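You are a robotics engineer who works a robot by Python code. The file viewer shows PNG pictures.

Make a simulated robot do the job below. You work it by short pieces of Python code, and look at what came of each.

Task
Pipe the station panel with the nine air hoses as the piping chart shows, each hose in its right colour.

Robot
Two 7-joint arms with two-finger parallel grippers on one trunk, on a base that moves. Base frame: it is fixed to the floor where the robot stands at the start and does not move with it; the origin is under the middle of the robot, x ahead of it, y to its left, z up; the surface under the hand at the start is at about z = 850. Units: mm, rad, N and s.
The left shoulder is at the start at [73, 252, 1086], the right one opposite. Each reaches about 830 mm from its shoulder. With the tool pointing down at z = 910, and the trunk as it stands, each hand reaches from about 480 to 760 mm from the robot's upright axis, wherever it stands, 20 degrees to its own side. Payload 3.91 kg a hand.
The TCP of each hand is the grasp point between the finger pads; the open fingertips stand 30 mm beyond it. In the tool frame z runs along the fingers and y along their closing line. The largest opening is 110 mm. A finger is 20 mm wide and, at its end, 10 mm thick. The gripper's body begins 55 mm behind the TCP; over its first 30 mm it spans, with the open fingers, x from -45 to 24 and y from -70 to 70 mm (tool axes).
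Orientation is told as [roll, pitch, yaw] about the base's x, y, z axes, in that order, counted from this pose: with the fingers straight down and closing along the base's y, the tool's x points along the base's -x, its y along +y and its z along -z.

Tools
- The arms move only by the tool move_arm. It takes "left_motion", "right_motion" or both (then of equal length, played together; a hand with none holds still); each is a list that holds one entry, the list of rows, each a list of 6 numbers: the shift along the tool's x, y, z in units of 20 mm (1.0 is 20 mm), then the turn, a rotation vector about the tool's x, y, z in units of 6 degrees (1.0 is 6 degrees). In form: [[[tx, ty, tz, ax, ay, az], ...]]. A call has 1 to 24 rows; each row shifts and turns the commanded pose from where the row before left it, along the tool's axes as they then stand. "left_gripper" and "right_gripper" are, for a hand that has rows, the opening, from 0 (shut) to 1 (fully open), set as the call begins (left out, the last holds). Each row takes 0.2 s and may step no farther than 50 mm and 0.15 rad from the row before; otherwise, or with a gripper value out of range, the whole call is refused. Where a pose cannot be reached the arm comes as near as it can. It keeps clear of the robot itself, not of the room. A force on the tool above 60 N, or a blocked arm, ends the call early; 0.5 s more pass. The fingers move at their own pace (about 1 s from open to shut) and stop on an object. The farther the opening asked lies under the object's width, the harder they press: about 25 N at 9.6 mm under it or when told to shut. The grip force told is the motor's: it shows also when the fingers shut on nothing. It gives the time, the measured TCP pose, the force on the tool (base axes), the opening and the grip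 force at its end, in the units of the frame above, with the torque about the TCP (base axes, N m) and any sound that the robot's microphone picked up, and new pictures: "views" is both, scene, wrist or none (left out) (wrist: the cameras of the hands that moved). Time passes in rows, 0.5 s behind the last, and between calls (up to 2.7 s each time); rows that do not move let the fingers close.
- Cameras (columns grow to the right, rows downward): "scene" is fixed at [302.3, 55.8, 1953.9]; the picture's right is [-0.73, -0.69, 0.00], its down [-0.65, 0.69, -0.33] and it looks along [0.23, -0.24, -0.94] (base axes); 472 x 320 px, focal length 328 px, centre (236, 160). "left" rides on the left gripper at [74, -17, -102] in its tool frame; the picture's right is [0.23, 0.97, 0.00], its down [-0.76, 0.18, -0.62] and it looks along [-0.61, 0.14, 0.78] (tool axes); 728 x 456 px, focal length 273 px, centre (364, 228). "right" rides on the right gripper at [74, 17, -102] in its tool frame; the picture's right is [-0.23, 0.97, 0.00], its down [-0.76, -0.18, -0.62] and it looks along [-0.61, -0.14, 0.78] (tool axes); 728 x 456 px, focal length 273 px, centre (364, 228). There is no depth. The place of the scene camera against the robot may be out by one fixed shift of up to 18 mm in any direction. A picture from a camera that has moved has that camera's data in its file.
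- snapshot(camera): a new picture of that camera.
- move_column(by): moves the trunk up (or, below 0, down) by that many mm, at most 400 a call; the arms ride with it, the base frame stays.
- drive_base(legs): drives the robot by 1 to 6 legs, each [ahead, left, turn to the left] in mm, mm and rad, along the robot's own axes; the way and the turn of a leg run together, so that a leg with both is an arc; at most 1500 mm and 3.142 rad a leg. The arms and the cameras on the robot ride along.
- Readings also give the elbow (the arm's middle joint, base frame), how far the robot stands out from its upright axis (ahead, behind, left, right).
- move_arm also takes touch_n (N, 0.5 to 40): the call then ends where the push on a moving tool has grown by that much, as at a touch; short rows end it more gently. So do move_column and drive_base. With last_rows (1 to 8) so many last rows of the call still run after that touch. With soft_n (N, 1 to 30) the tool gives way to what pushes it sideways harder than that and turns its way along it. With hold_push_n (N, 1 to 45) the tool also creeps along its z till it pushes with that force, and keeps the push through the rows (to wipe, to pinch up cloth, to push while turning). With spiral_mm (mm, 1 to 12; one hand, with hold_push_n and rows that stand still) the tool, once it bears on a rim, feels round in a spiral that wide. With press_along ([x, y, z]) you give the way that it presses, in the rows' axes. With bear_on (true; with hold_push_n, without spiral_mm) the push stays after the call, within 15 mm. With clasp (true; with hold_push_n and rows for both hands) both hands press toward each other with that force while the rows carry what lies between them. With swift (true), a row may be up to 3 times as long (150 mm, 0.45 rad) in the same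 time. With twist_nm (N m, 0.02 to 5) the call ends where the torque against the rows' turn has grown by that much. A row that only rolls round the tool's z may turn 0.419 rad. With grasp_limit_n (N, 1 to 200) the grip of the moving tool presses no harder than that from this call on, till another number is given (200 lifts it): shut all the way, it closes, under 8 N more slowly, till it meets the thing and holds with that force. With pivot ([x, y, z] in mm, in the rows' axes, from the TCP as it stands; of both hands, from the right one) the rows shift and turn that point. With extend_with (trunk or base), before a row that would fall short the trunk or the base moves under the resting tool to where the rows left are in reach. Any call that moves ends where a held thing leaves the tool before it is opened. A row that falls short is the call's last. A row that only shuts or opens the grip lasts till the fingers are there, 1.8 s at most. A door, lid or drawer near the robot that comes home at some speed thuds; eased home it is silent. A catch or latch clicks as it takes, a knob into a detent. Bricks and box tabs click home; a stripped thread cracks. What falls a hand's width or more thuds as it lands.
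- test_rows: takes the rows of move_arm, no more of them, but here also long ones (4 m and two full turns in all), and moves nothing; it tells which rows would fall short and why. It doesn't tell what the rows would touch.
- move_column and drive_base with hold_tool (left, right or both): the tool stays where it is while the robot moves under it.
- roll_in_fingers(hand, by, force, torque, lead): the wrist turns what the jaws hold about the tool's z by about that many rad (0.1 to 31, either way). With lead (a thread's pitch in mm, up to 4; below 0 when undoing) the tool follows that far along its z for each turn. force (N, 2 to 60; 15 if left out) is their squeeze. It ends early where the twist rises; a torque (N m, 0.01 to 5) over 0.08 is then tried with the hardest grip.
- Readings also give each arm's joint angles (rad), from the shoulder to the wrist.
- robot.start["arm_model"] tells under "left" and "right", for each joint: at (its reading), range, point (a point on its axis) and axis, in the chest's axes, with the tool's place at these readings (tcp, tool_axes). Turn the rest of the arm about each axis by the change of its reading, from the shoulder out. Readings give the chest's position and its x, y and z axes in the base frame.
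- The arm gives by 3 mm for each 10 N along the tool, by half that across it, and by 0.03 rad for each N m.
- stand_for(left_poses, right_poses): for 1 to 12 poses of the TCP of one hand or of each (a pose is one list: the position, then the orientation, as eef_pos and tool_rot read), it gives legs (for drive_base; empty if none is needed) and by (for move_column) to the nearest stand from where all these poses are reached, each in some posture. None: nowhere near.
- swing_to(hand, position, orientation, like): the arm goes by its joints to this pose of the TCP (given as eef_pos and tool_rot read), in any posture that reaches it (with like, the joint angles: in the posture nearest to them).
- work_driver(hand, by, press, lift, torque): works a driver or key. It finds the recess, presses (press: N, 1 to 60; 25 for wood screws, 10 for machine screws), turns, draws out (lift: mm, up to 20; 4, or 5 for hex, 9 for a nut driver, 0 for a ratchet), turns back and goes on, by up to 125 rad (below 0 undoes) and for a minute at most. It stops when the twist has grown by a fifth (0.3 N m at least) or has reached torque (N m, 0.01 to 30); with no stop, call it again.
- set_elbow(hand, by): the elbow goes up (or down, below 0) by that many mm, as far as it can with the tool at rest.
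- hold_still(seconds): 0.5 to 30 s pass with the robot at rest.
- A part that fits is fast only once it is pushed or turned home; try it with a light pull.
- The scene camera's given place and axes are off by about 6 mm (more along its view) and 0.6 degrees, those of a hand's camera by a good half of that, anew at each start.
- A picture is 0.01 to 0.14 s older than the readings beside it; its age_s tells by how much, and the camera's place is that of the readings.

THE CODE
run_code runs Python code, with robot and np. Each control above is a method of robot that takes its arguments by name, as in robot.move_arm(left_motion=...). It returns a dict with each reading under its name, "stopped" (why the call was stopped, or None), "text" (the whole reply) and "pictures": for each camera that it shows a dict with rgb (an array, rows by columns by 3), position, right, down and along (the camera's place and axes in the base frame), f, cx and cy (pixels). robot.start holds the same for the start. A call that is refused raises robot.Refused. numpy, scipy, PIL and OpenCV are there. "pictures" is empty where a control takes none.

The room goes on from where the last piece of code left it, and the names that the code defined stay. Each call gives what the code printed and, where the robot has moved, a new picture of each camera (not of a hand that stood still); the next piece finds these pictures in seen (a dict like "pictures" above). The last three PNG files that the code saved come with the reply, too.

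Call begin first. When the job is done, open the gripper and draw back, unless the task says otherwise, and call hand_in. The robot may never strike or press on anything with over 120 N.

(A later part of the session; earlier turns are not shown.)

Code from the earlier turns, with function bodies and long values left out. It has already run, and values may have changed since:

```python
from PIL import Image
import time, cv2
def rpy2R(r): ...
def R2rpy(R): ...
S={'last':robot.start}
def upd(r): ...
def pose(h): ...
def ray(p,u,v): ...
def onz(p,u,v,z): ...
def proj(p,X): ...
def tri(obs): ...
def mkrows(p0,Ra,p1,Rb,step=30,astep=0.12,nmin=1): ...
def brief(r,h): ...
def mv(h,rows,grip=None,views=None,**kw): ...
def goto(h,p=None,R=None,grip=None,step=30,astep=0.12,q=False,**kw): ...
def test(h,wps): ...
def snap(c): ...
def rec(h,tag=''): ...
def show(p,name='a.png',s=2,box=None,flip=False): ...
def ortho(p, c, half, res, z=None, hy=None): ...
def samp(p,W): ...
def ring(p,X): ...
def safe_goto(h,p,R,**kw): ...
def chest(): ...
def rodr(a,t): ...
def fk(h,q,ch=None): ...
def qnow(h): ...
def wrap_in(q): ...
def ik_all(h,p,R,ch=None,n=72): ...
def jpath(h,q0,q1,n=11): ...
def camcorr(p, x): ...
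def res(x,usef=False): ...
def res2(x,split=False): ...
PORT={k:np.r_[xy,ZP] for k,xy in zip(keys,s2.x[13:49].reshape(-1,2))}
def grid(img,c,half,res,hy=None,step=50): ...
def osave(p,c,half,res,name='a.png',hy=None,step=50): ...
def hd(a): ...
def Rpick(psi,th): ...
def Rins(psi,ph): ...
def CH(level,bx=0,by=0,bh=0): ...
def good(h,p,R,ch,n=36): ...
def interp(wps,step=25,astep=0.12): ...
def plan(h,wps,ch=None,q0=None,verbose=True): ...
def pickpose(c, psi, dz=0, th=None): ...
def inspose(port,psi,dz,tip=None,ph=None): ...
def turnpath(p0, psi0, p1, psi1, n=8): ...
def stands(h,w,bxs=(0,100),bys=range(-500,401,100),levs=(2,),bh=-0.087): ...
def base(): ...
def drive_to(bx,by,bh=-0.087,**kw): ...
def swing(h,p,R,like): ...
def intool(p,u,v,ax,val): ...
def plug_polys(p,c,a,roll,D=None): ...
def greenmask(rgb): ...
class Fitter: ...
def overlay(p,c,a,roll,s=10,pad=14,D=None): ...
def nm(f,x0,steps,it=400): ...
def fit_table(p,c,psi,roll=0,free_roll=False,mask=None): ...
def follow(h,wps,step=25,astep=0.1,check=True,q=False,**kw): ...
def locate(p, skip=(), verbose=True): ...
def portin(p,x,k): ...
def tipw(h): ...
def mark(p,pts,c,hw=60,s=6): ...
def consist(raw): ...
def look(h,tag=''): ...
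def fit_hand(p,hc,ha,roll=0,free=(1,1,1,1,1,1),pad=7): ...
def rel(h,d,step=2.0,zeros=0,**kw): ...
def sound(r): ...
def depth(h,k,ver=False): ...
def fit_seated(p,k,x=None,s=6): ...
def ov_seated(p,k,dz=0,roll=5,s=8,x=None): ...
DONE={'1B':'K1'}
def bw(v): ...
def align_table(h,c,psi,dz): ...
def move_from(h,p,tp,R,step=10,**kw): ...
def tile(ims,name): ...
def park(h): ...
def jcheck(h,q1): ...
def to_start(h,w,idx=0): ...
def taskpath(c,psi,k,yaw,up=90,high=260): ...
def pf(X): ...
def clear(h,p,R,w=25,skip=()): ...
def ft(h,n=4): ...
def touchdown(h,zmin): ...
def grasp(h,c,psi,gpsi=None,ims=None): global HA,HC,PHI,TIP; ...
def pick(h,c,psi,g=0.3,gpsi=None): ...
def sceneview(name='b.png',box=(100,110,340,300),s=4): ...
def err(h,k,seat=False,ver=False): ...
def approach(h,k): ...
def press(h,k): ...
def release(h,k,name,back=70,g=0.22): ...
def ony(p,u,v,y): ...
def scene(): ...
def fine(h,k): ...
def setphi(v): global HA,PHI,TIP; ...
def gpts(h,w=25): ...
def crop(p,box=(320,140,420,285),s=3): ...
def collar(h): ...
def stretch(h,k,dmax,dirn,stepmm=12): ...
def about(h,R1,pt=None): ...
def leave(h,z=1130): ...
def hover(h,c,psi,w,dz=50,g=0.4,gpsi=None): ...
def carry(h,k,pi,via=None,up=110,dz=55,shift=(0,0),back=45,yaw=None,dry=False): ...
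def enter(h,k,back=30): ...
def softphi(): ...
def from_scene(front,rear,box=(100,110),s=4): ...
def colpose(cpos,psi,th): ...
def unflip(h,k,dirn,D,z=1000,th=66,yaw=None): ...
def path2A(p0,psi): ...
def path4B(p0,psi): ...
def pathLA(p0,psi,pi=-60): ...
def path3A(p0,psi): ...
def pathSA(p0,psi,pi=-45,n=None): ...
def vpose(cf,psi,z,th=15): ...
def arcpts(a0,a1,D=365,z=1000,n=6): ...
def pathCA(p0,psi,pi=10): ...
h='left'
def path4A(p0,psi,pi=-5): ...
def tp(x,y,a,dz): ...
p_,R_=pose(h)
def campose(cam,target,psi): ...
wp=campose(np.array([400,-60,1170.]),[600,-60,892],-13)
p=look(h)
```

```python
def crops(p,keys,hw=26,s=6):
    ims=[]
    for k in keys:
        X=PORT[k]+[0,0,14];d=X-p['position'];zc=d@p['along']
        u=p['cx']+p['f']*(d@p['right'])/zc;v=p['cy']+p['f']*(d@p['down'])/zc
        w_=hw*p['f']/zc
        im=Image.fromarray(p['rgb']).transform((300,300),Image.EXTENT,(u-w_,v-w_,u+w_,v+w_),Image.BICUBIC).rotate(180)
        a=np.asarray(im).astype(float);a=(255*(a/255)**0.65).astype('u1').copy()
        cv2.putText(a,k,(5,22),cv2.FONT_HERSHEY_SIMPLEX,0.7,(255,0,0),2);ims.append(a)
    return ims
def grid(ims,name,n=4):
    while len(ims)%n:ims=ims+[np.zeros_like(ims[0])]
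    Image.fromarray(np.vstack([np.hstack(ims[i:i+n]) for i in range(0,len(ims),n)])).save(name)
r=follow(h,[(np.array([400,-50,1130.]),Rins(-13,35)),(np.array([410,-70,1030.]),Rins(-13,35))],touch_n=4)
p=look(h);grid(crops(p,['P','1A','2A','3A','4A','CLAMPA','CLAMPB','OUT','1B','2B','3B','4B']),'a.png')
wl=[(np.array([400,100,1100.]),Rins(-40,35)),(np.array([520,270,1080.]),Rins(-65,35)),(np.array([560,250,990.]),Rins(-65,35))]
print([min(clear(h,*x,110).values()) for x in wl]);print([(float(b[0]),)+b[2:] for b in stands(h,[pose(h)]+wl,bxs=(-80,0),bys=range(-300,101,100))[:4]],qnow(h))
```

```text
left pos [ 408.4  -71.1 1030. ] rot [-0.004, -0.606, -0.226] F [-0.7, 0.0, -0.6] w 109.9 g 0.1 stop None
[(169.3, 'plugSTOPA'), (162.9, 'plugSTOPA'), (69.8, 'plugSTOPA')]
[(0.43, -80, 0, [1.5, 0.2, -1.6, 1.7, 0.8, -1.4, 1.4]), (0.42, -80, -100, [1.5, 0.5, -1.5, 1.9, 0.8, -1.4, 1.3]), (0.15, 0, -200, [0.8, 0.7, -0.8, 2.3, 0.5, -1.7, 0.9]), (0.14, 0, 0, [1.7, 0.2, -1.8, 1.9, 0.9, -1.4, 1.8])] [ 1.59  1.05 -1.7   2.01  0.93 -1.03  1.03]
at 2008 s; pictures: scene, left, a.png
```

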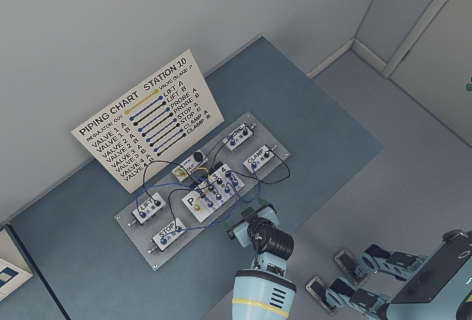

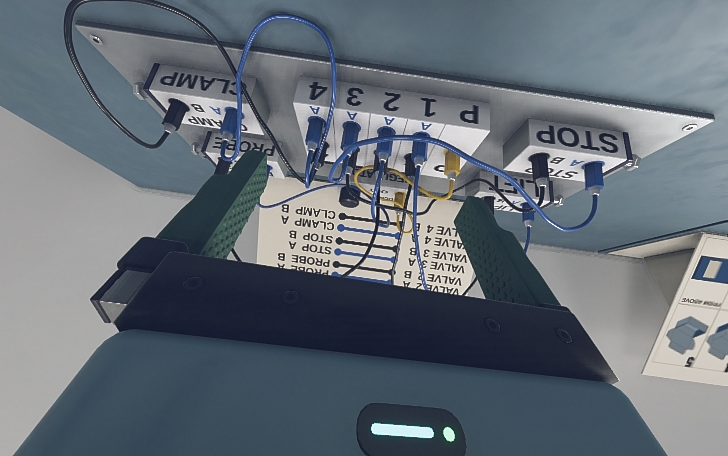

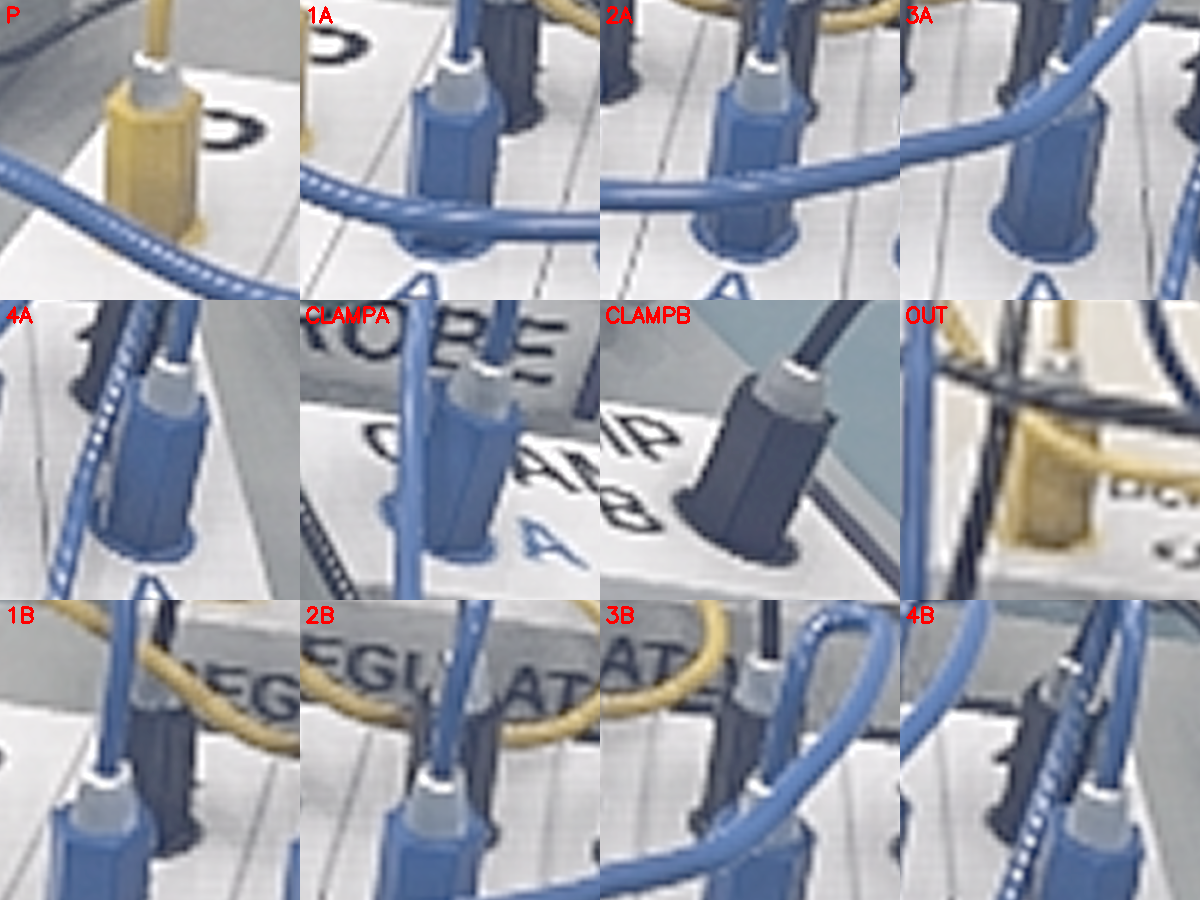

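```python
r=follow(h,[(np.array([380,-70,1130.]),Rins(-13,35))],touch_n=4)
drive_to(-70,-60)
r=follow(h,[(np.array([450,230,1130.]),Rins(-45,35)),(np.array([540,280,1080.]),Rins(-65,35)),(np.array([575,260,990.]),Rins(-65,35))],touch_n=4)
p=look(h);grid(crops(p,['STOPA','STOPB','LIFTA','LIFTB','P','1A','1B','OUT']),'a.png')
```

```text
left pos [ 381.7  -69.2 1129.8] rot [0.006, -0.611, -0.232] F [0.5, -1.0, -0.3] w 109.9 g 0.1 stop None
base [-73.7 -60.3  -0.1] None
left pos [575.1 260.1 996.9] rot [0.006, -0.62, -1.139] F [-0.3, -0.7, 0.5] w 109.9 g 0.0 stop None
at 2030 s; pictures: scene, right, left, a.png
```

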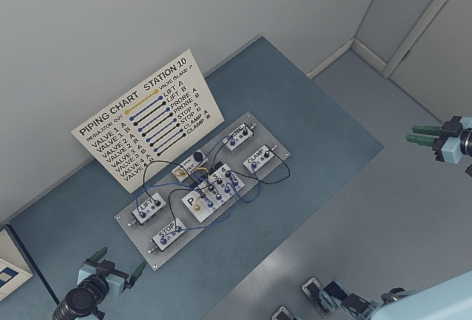

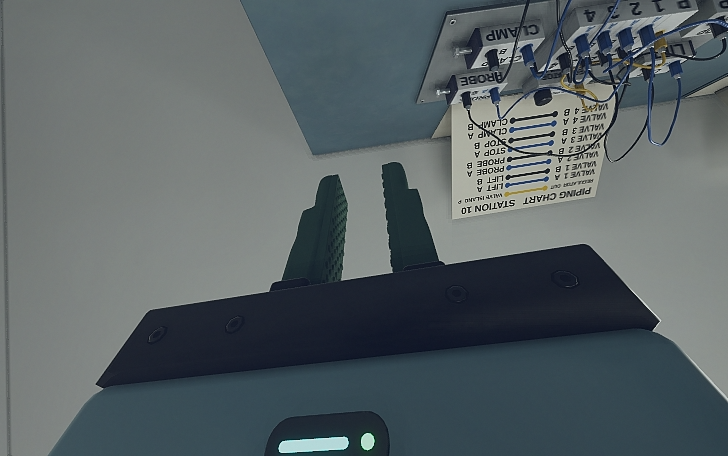

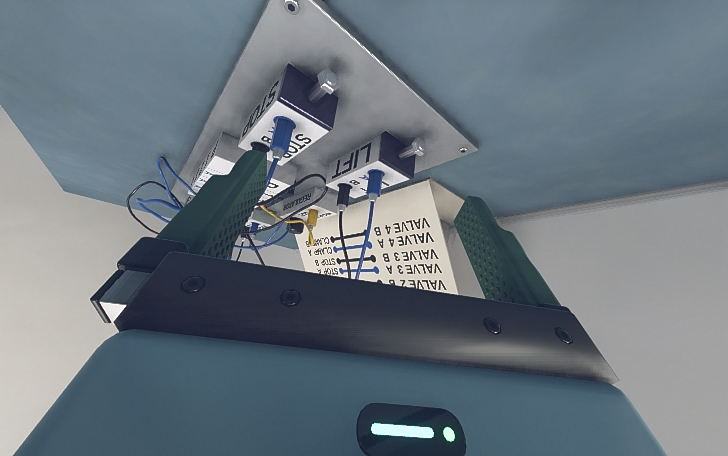

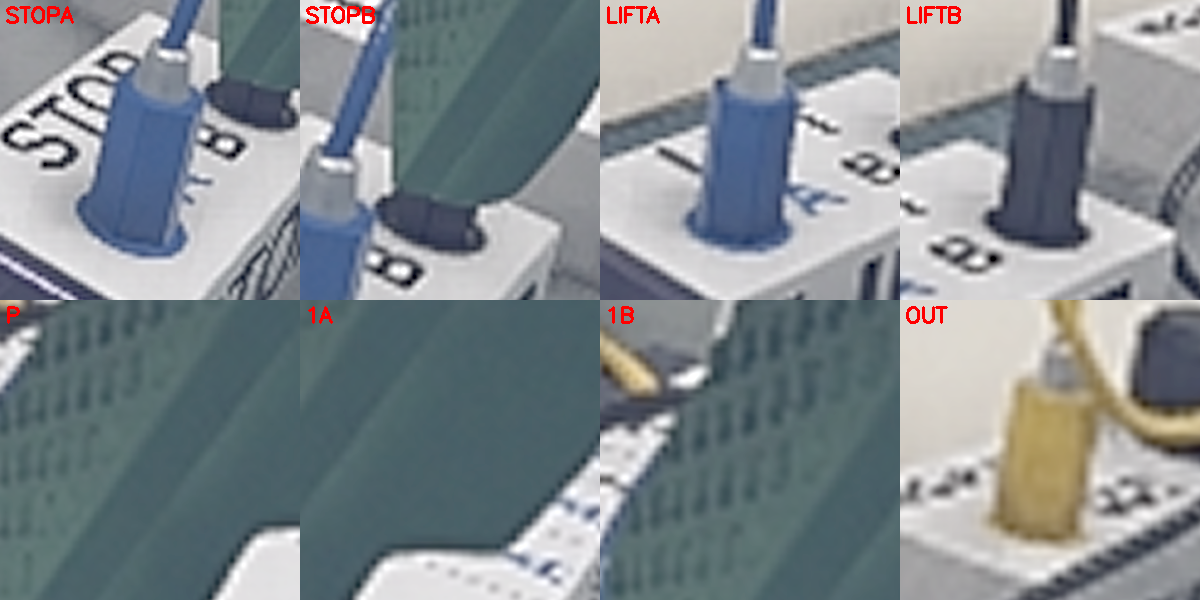

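```python
r=follow(h,[(np.array([450,200,1060.]),Rins(-55,35)),(np.array([440,130,1030.]),Rins(-55,35))],touch_n=4)
p=look(h);ims=crops(p,['STOPB','P','1B','2B'])
r=follow(h,[(np.array([400,200,1140.]),Rins(-40,35))],touch_n=4);park('left')
h='right'
wr=[(np.array([470,-500,1140.]),Rins(50,35)),(np.array([560,-430,1060.]),Rins(70,35)),(np.array([580,-400,995.]),Rins(70,35))]
print([min(clear(h,*x,110).values()) for x in wr]);bs=stands(h,wr,bxs=(-50,30),bys=range(-500,-99,100));print([(float(b[0]),)+b[2:] for b in bs[:4]])
drive_to(bs[0][2],bs[0][3])
if to_start(h,wr):
    r=follow(h,wr[1:],grip=1.0,touch_n=4)
    p=look(h);ims+=crops(p,['PROBEA','PROBEB','CLAMPA','CLAMPB','4A','4B','3B','2B'])
grid(ims,'a.png')
```

```text
left pos [ 438.9  128.5 1032.2] rot [0.007, -0.61, -0.963] F [0.0, -0.3, 0.1] w 109.9 g 0.1 stop None
left pos [ 400.9  200.2 1139.9] rot [0.002, -0.607, -0.699] F [0.4, 0.0, 0.6] w 109.9 g 0.0 stop None
[(248.8, 'plugCLAMPB'), (142.2, 'plugCLAMPB'), (74.0, 'plugCLAMPB')]
[(0.78, 30, -100, [1.5, 1.2, -1.2, 1.7, 1.8, -1.2, -0.5]), (0.64, 30, -200, [1.3, 1.0, -0.9, 1.9, 1.6, -1.3, -0.2]), (0.59, 30, -300, [1.3, 0.8, -0.9, 1.9, 1.4, -1.4, 0.0]), (0.51, 30, -400, [1.4, 0.6, -1.1, 1.9, 1.3, -1.3, 0.3])]
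base [ 19.9  -97.7   -0.09] None
0.8 [ 1.7   1.25 -1.48  1.71  1.9  -1.14 -0.56] -> [ 1.44  0.71 -1.46  1.11  1.96 -1.1  -1.08]
0.48 [ 2.08  1.23 -1.96  1.71 -1.11  1.01  2.52] -> [ 1.5   0.71 -1.58  1.11 -1.1   1.05  2.04]
0.18 [ 2.34 -0.16  2.31  1.71  1.44  1.35  0.86] -> [ 1.87 -0.21  2.36  1.11  1.58  1.34  0.92]
0.18 [ 2.34 -0.16  2.31  1.71 -1.7  -1.35 -2.28] -> [ 1.87 -0.21  2.36  1.11 -1.56 -1.34 -2.22]
lowest on way 1113.0
right pos [ 469.7 -499.6 1141.1] rot [0.003, -0.613, 0.87] F [-0.2, 0.3, 0.7] w 21.5 g 0.1 stop None
[ 1.63  1.24 -1.4   1.7   1.88 -1.16 -0.55]
right pos [ 580.  -400.1  995.6] rot [-0.002, -0.611, 1.222] F [-1.2, -0.7, -0.3] w 109.8 g 0.0 stop None
at 2063 s; pictures: scene, right, left, a.png
```

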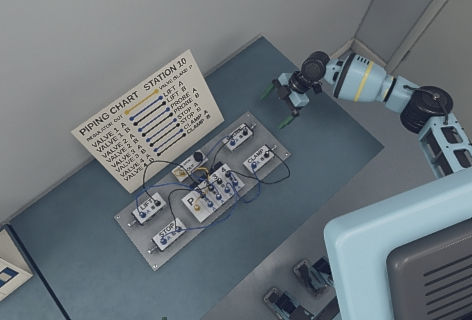

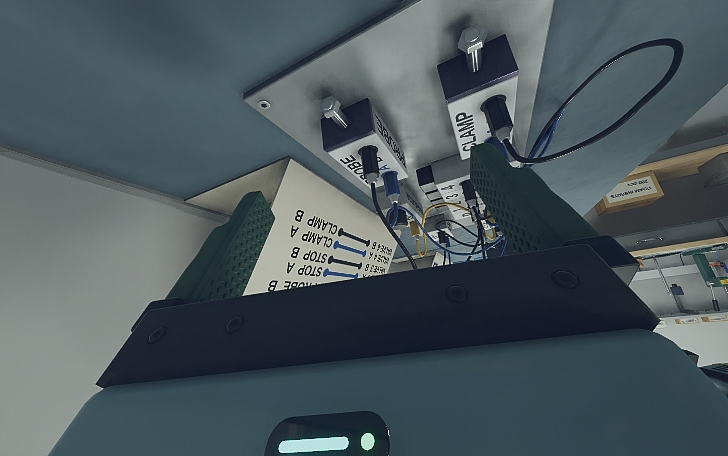

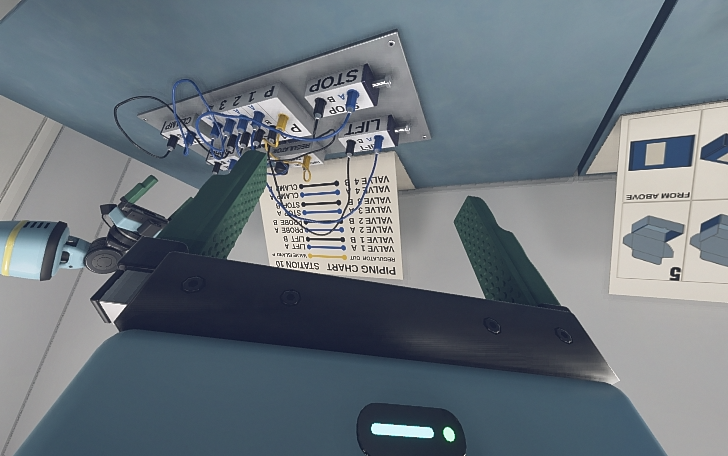

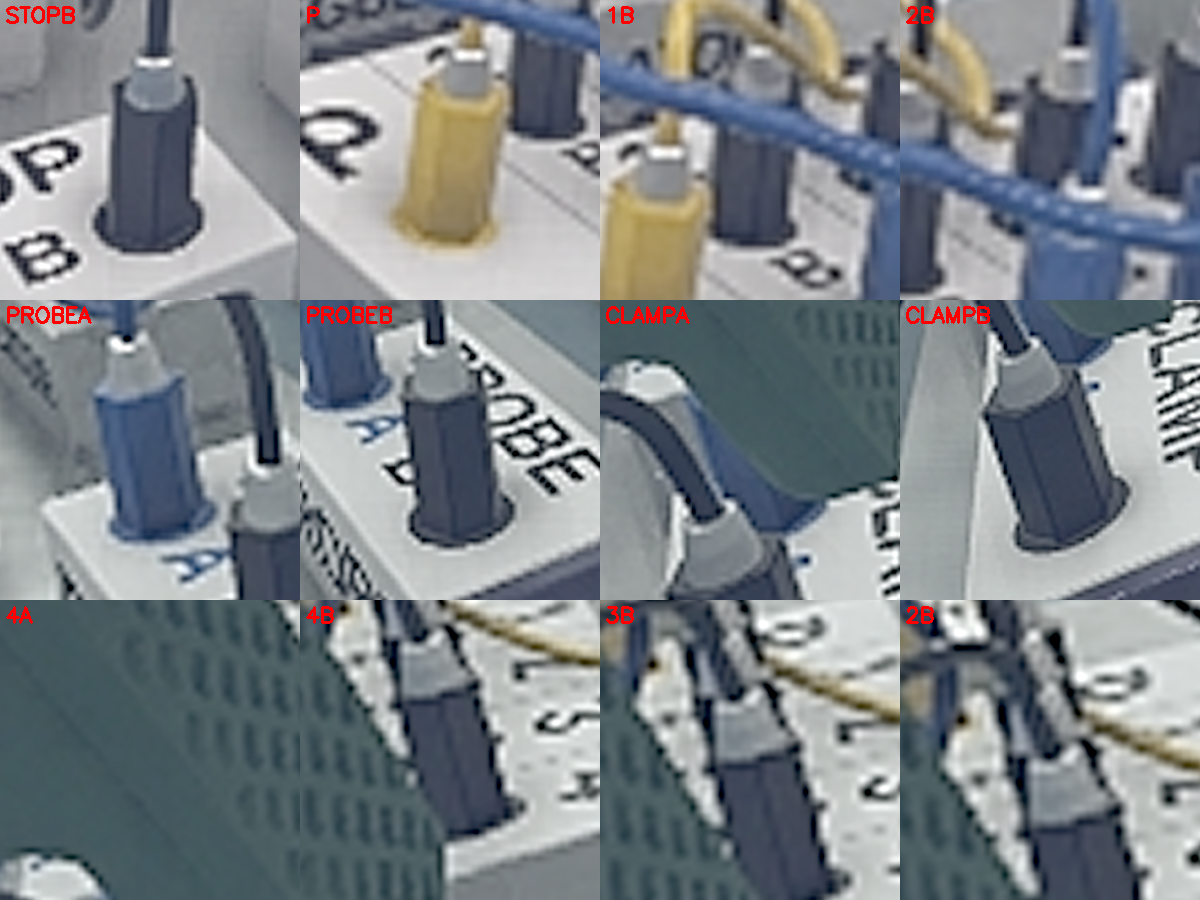

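```python
r=follow(h,[(np.array([560,-440,1080.]),Rins(70,35)),(np.array([450,-520,1160.]),Rins(40,35))],touch_n=4)
drive_to(-260,-100)
upd(robot.hold_still(seconds=5));print(S['last']['text'][:900])
a=robot.start['pictures']['scene']['rgb'];b=snap('scene')['rgb']
Image.fromarray(np.hstack([a,b])).resize((1652,560),Image.LANCZOS).save('a.png')
sceneview()
```

```text
right pos [ 449.5 -521.7 1160.4] rot [-0.007, -0.615, 0.709] F [0.2, 0.1, 0.6] w 109.8 g 0.1 stop None
base [-269.6  -93.7   -0.1] None
clock: 2081.1
left_eef_pos: [100.4, 296.7, 1160.9]
left_tool_rot: [0.0, -0.607, -0.7]
left_ft_force: [-0.8, 0.5, -0.1]
left_mean force: [0.0, 0.07, 0.01]
left_ft_torque: [0.01, -0.01, 0.0]
left_gripper_width: 109.9
left_finger_force: 0.0
left_joint angles: [1.859, 1.805, -1.517, 2.21, 1.785, -1.171, -0.197]
left_elbow: [-258.3, 485.8, 1252.3]
right_eef_pos: [156.8, -521.2, 1160.2]
right_tool_rot: [-0.009, -0.617, 0.707]
right_ft_force: [-0.6, -0.1, 0.2]
right_mean force: [0.05, 0.12, -0.1]
right_ft_torque: [0.02, -0.01, 0.02]
right_gripper_width: 109.8
right_finger_force: 0.0
right_joint angles: [1.648, 1.335, -1.354, 1.805, 1.803, -1.161, -0.358]
right_elbow: [-216.2, -673.7, 1261.5]
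trunk travel left (down, up): [-514.0, 0.0]
robot x, y, heading: [-269.8, -93.7, -0.102]
stands out: [533.0, 280.0, 646.0, 635.0]
chest position: [-291.1, -94.2, 1263.4]
chest axes: [[0.9879, -0.0985, -0.11
at 2081 s; pictures: scene, right, left, a.png, b.png
```

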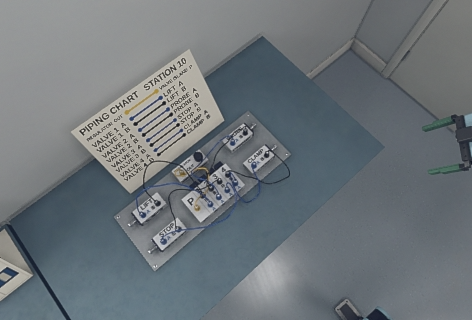

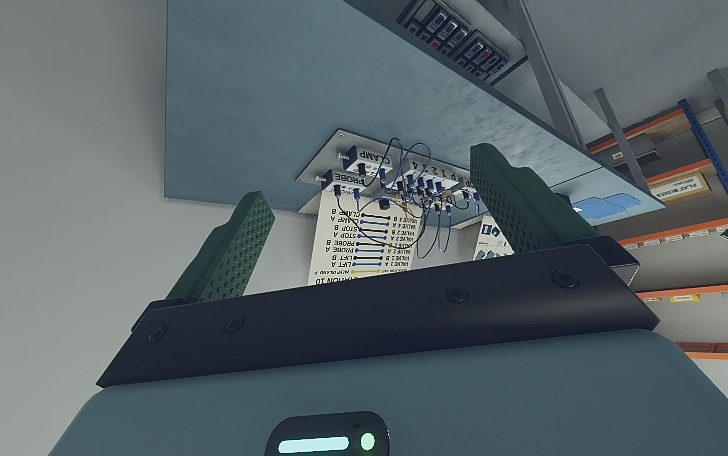

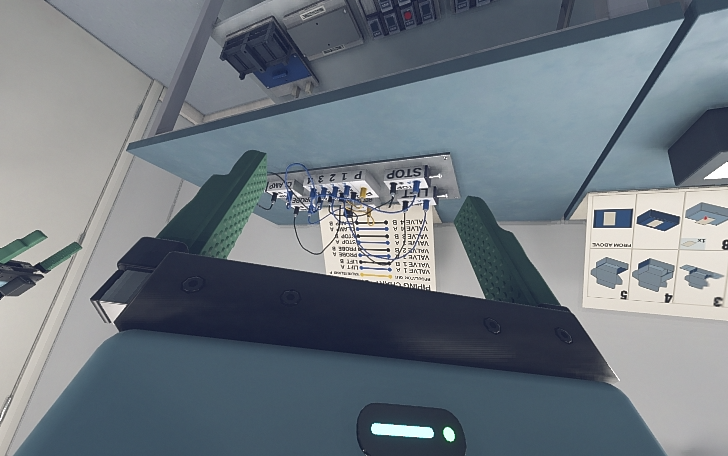

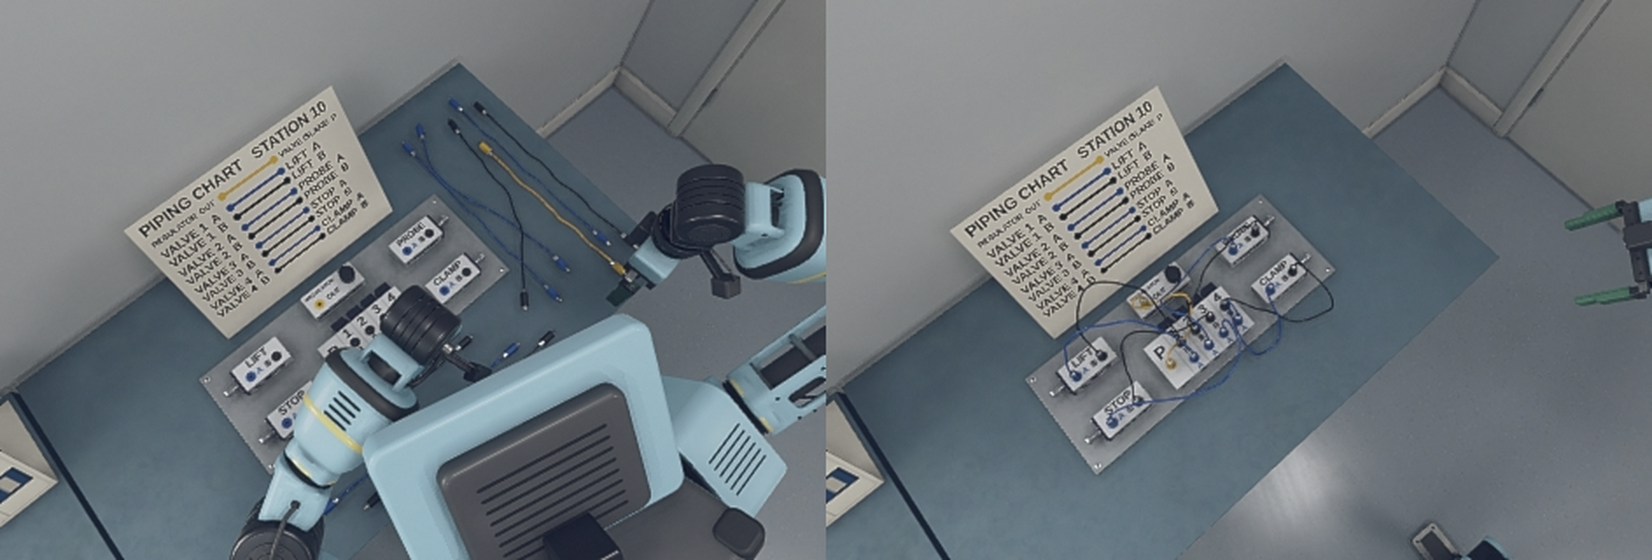

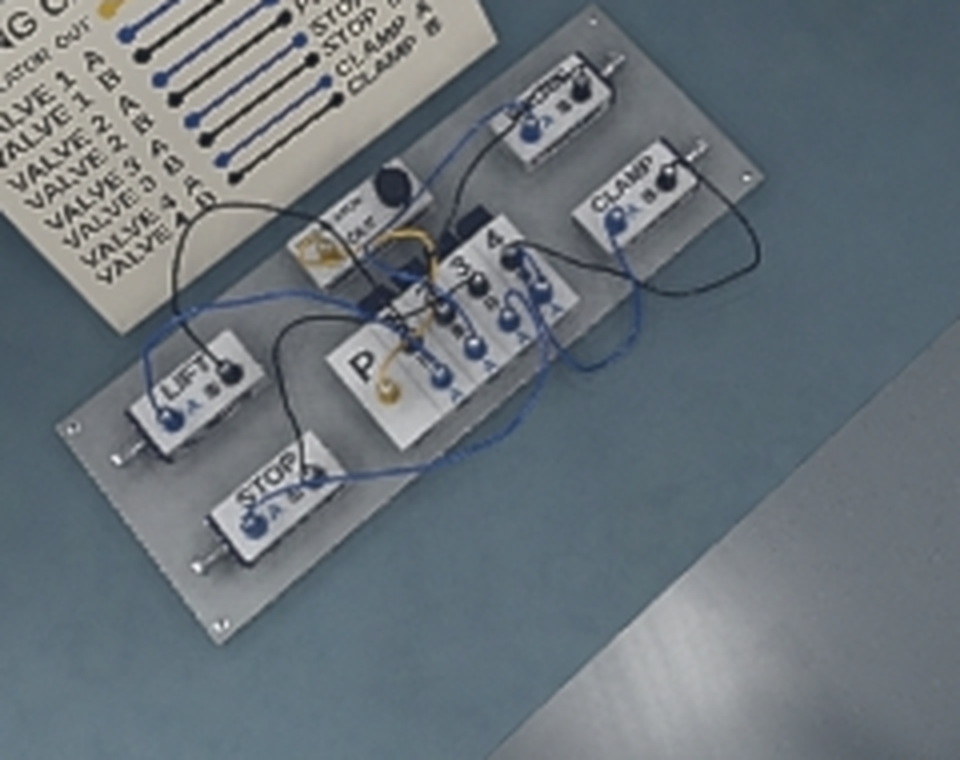

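Request:
hand_in()

```text
Handed in.
```

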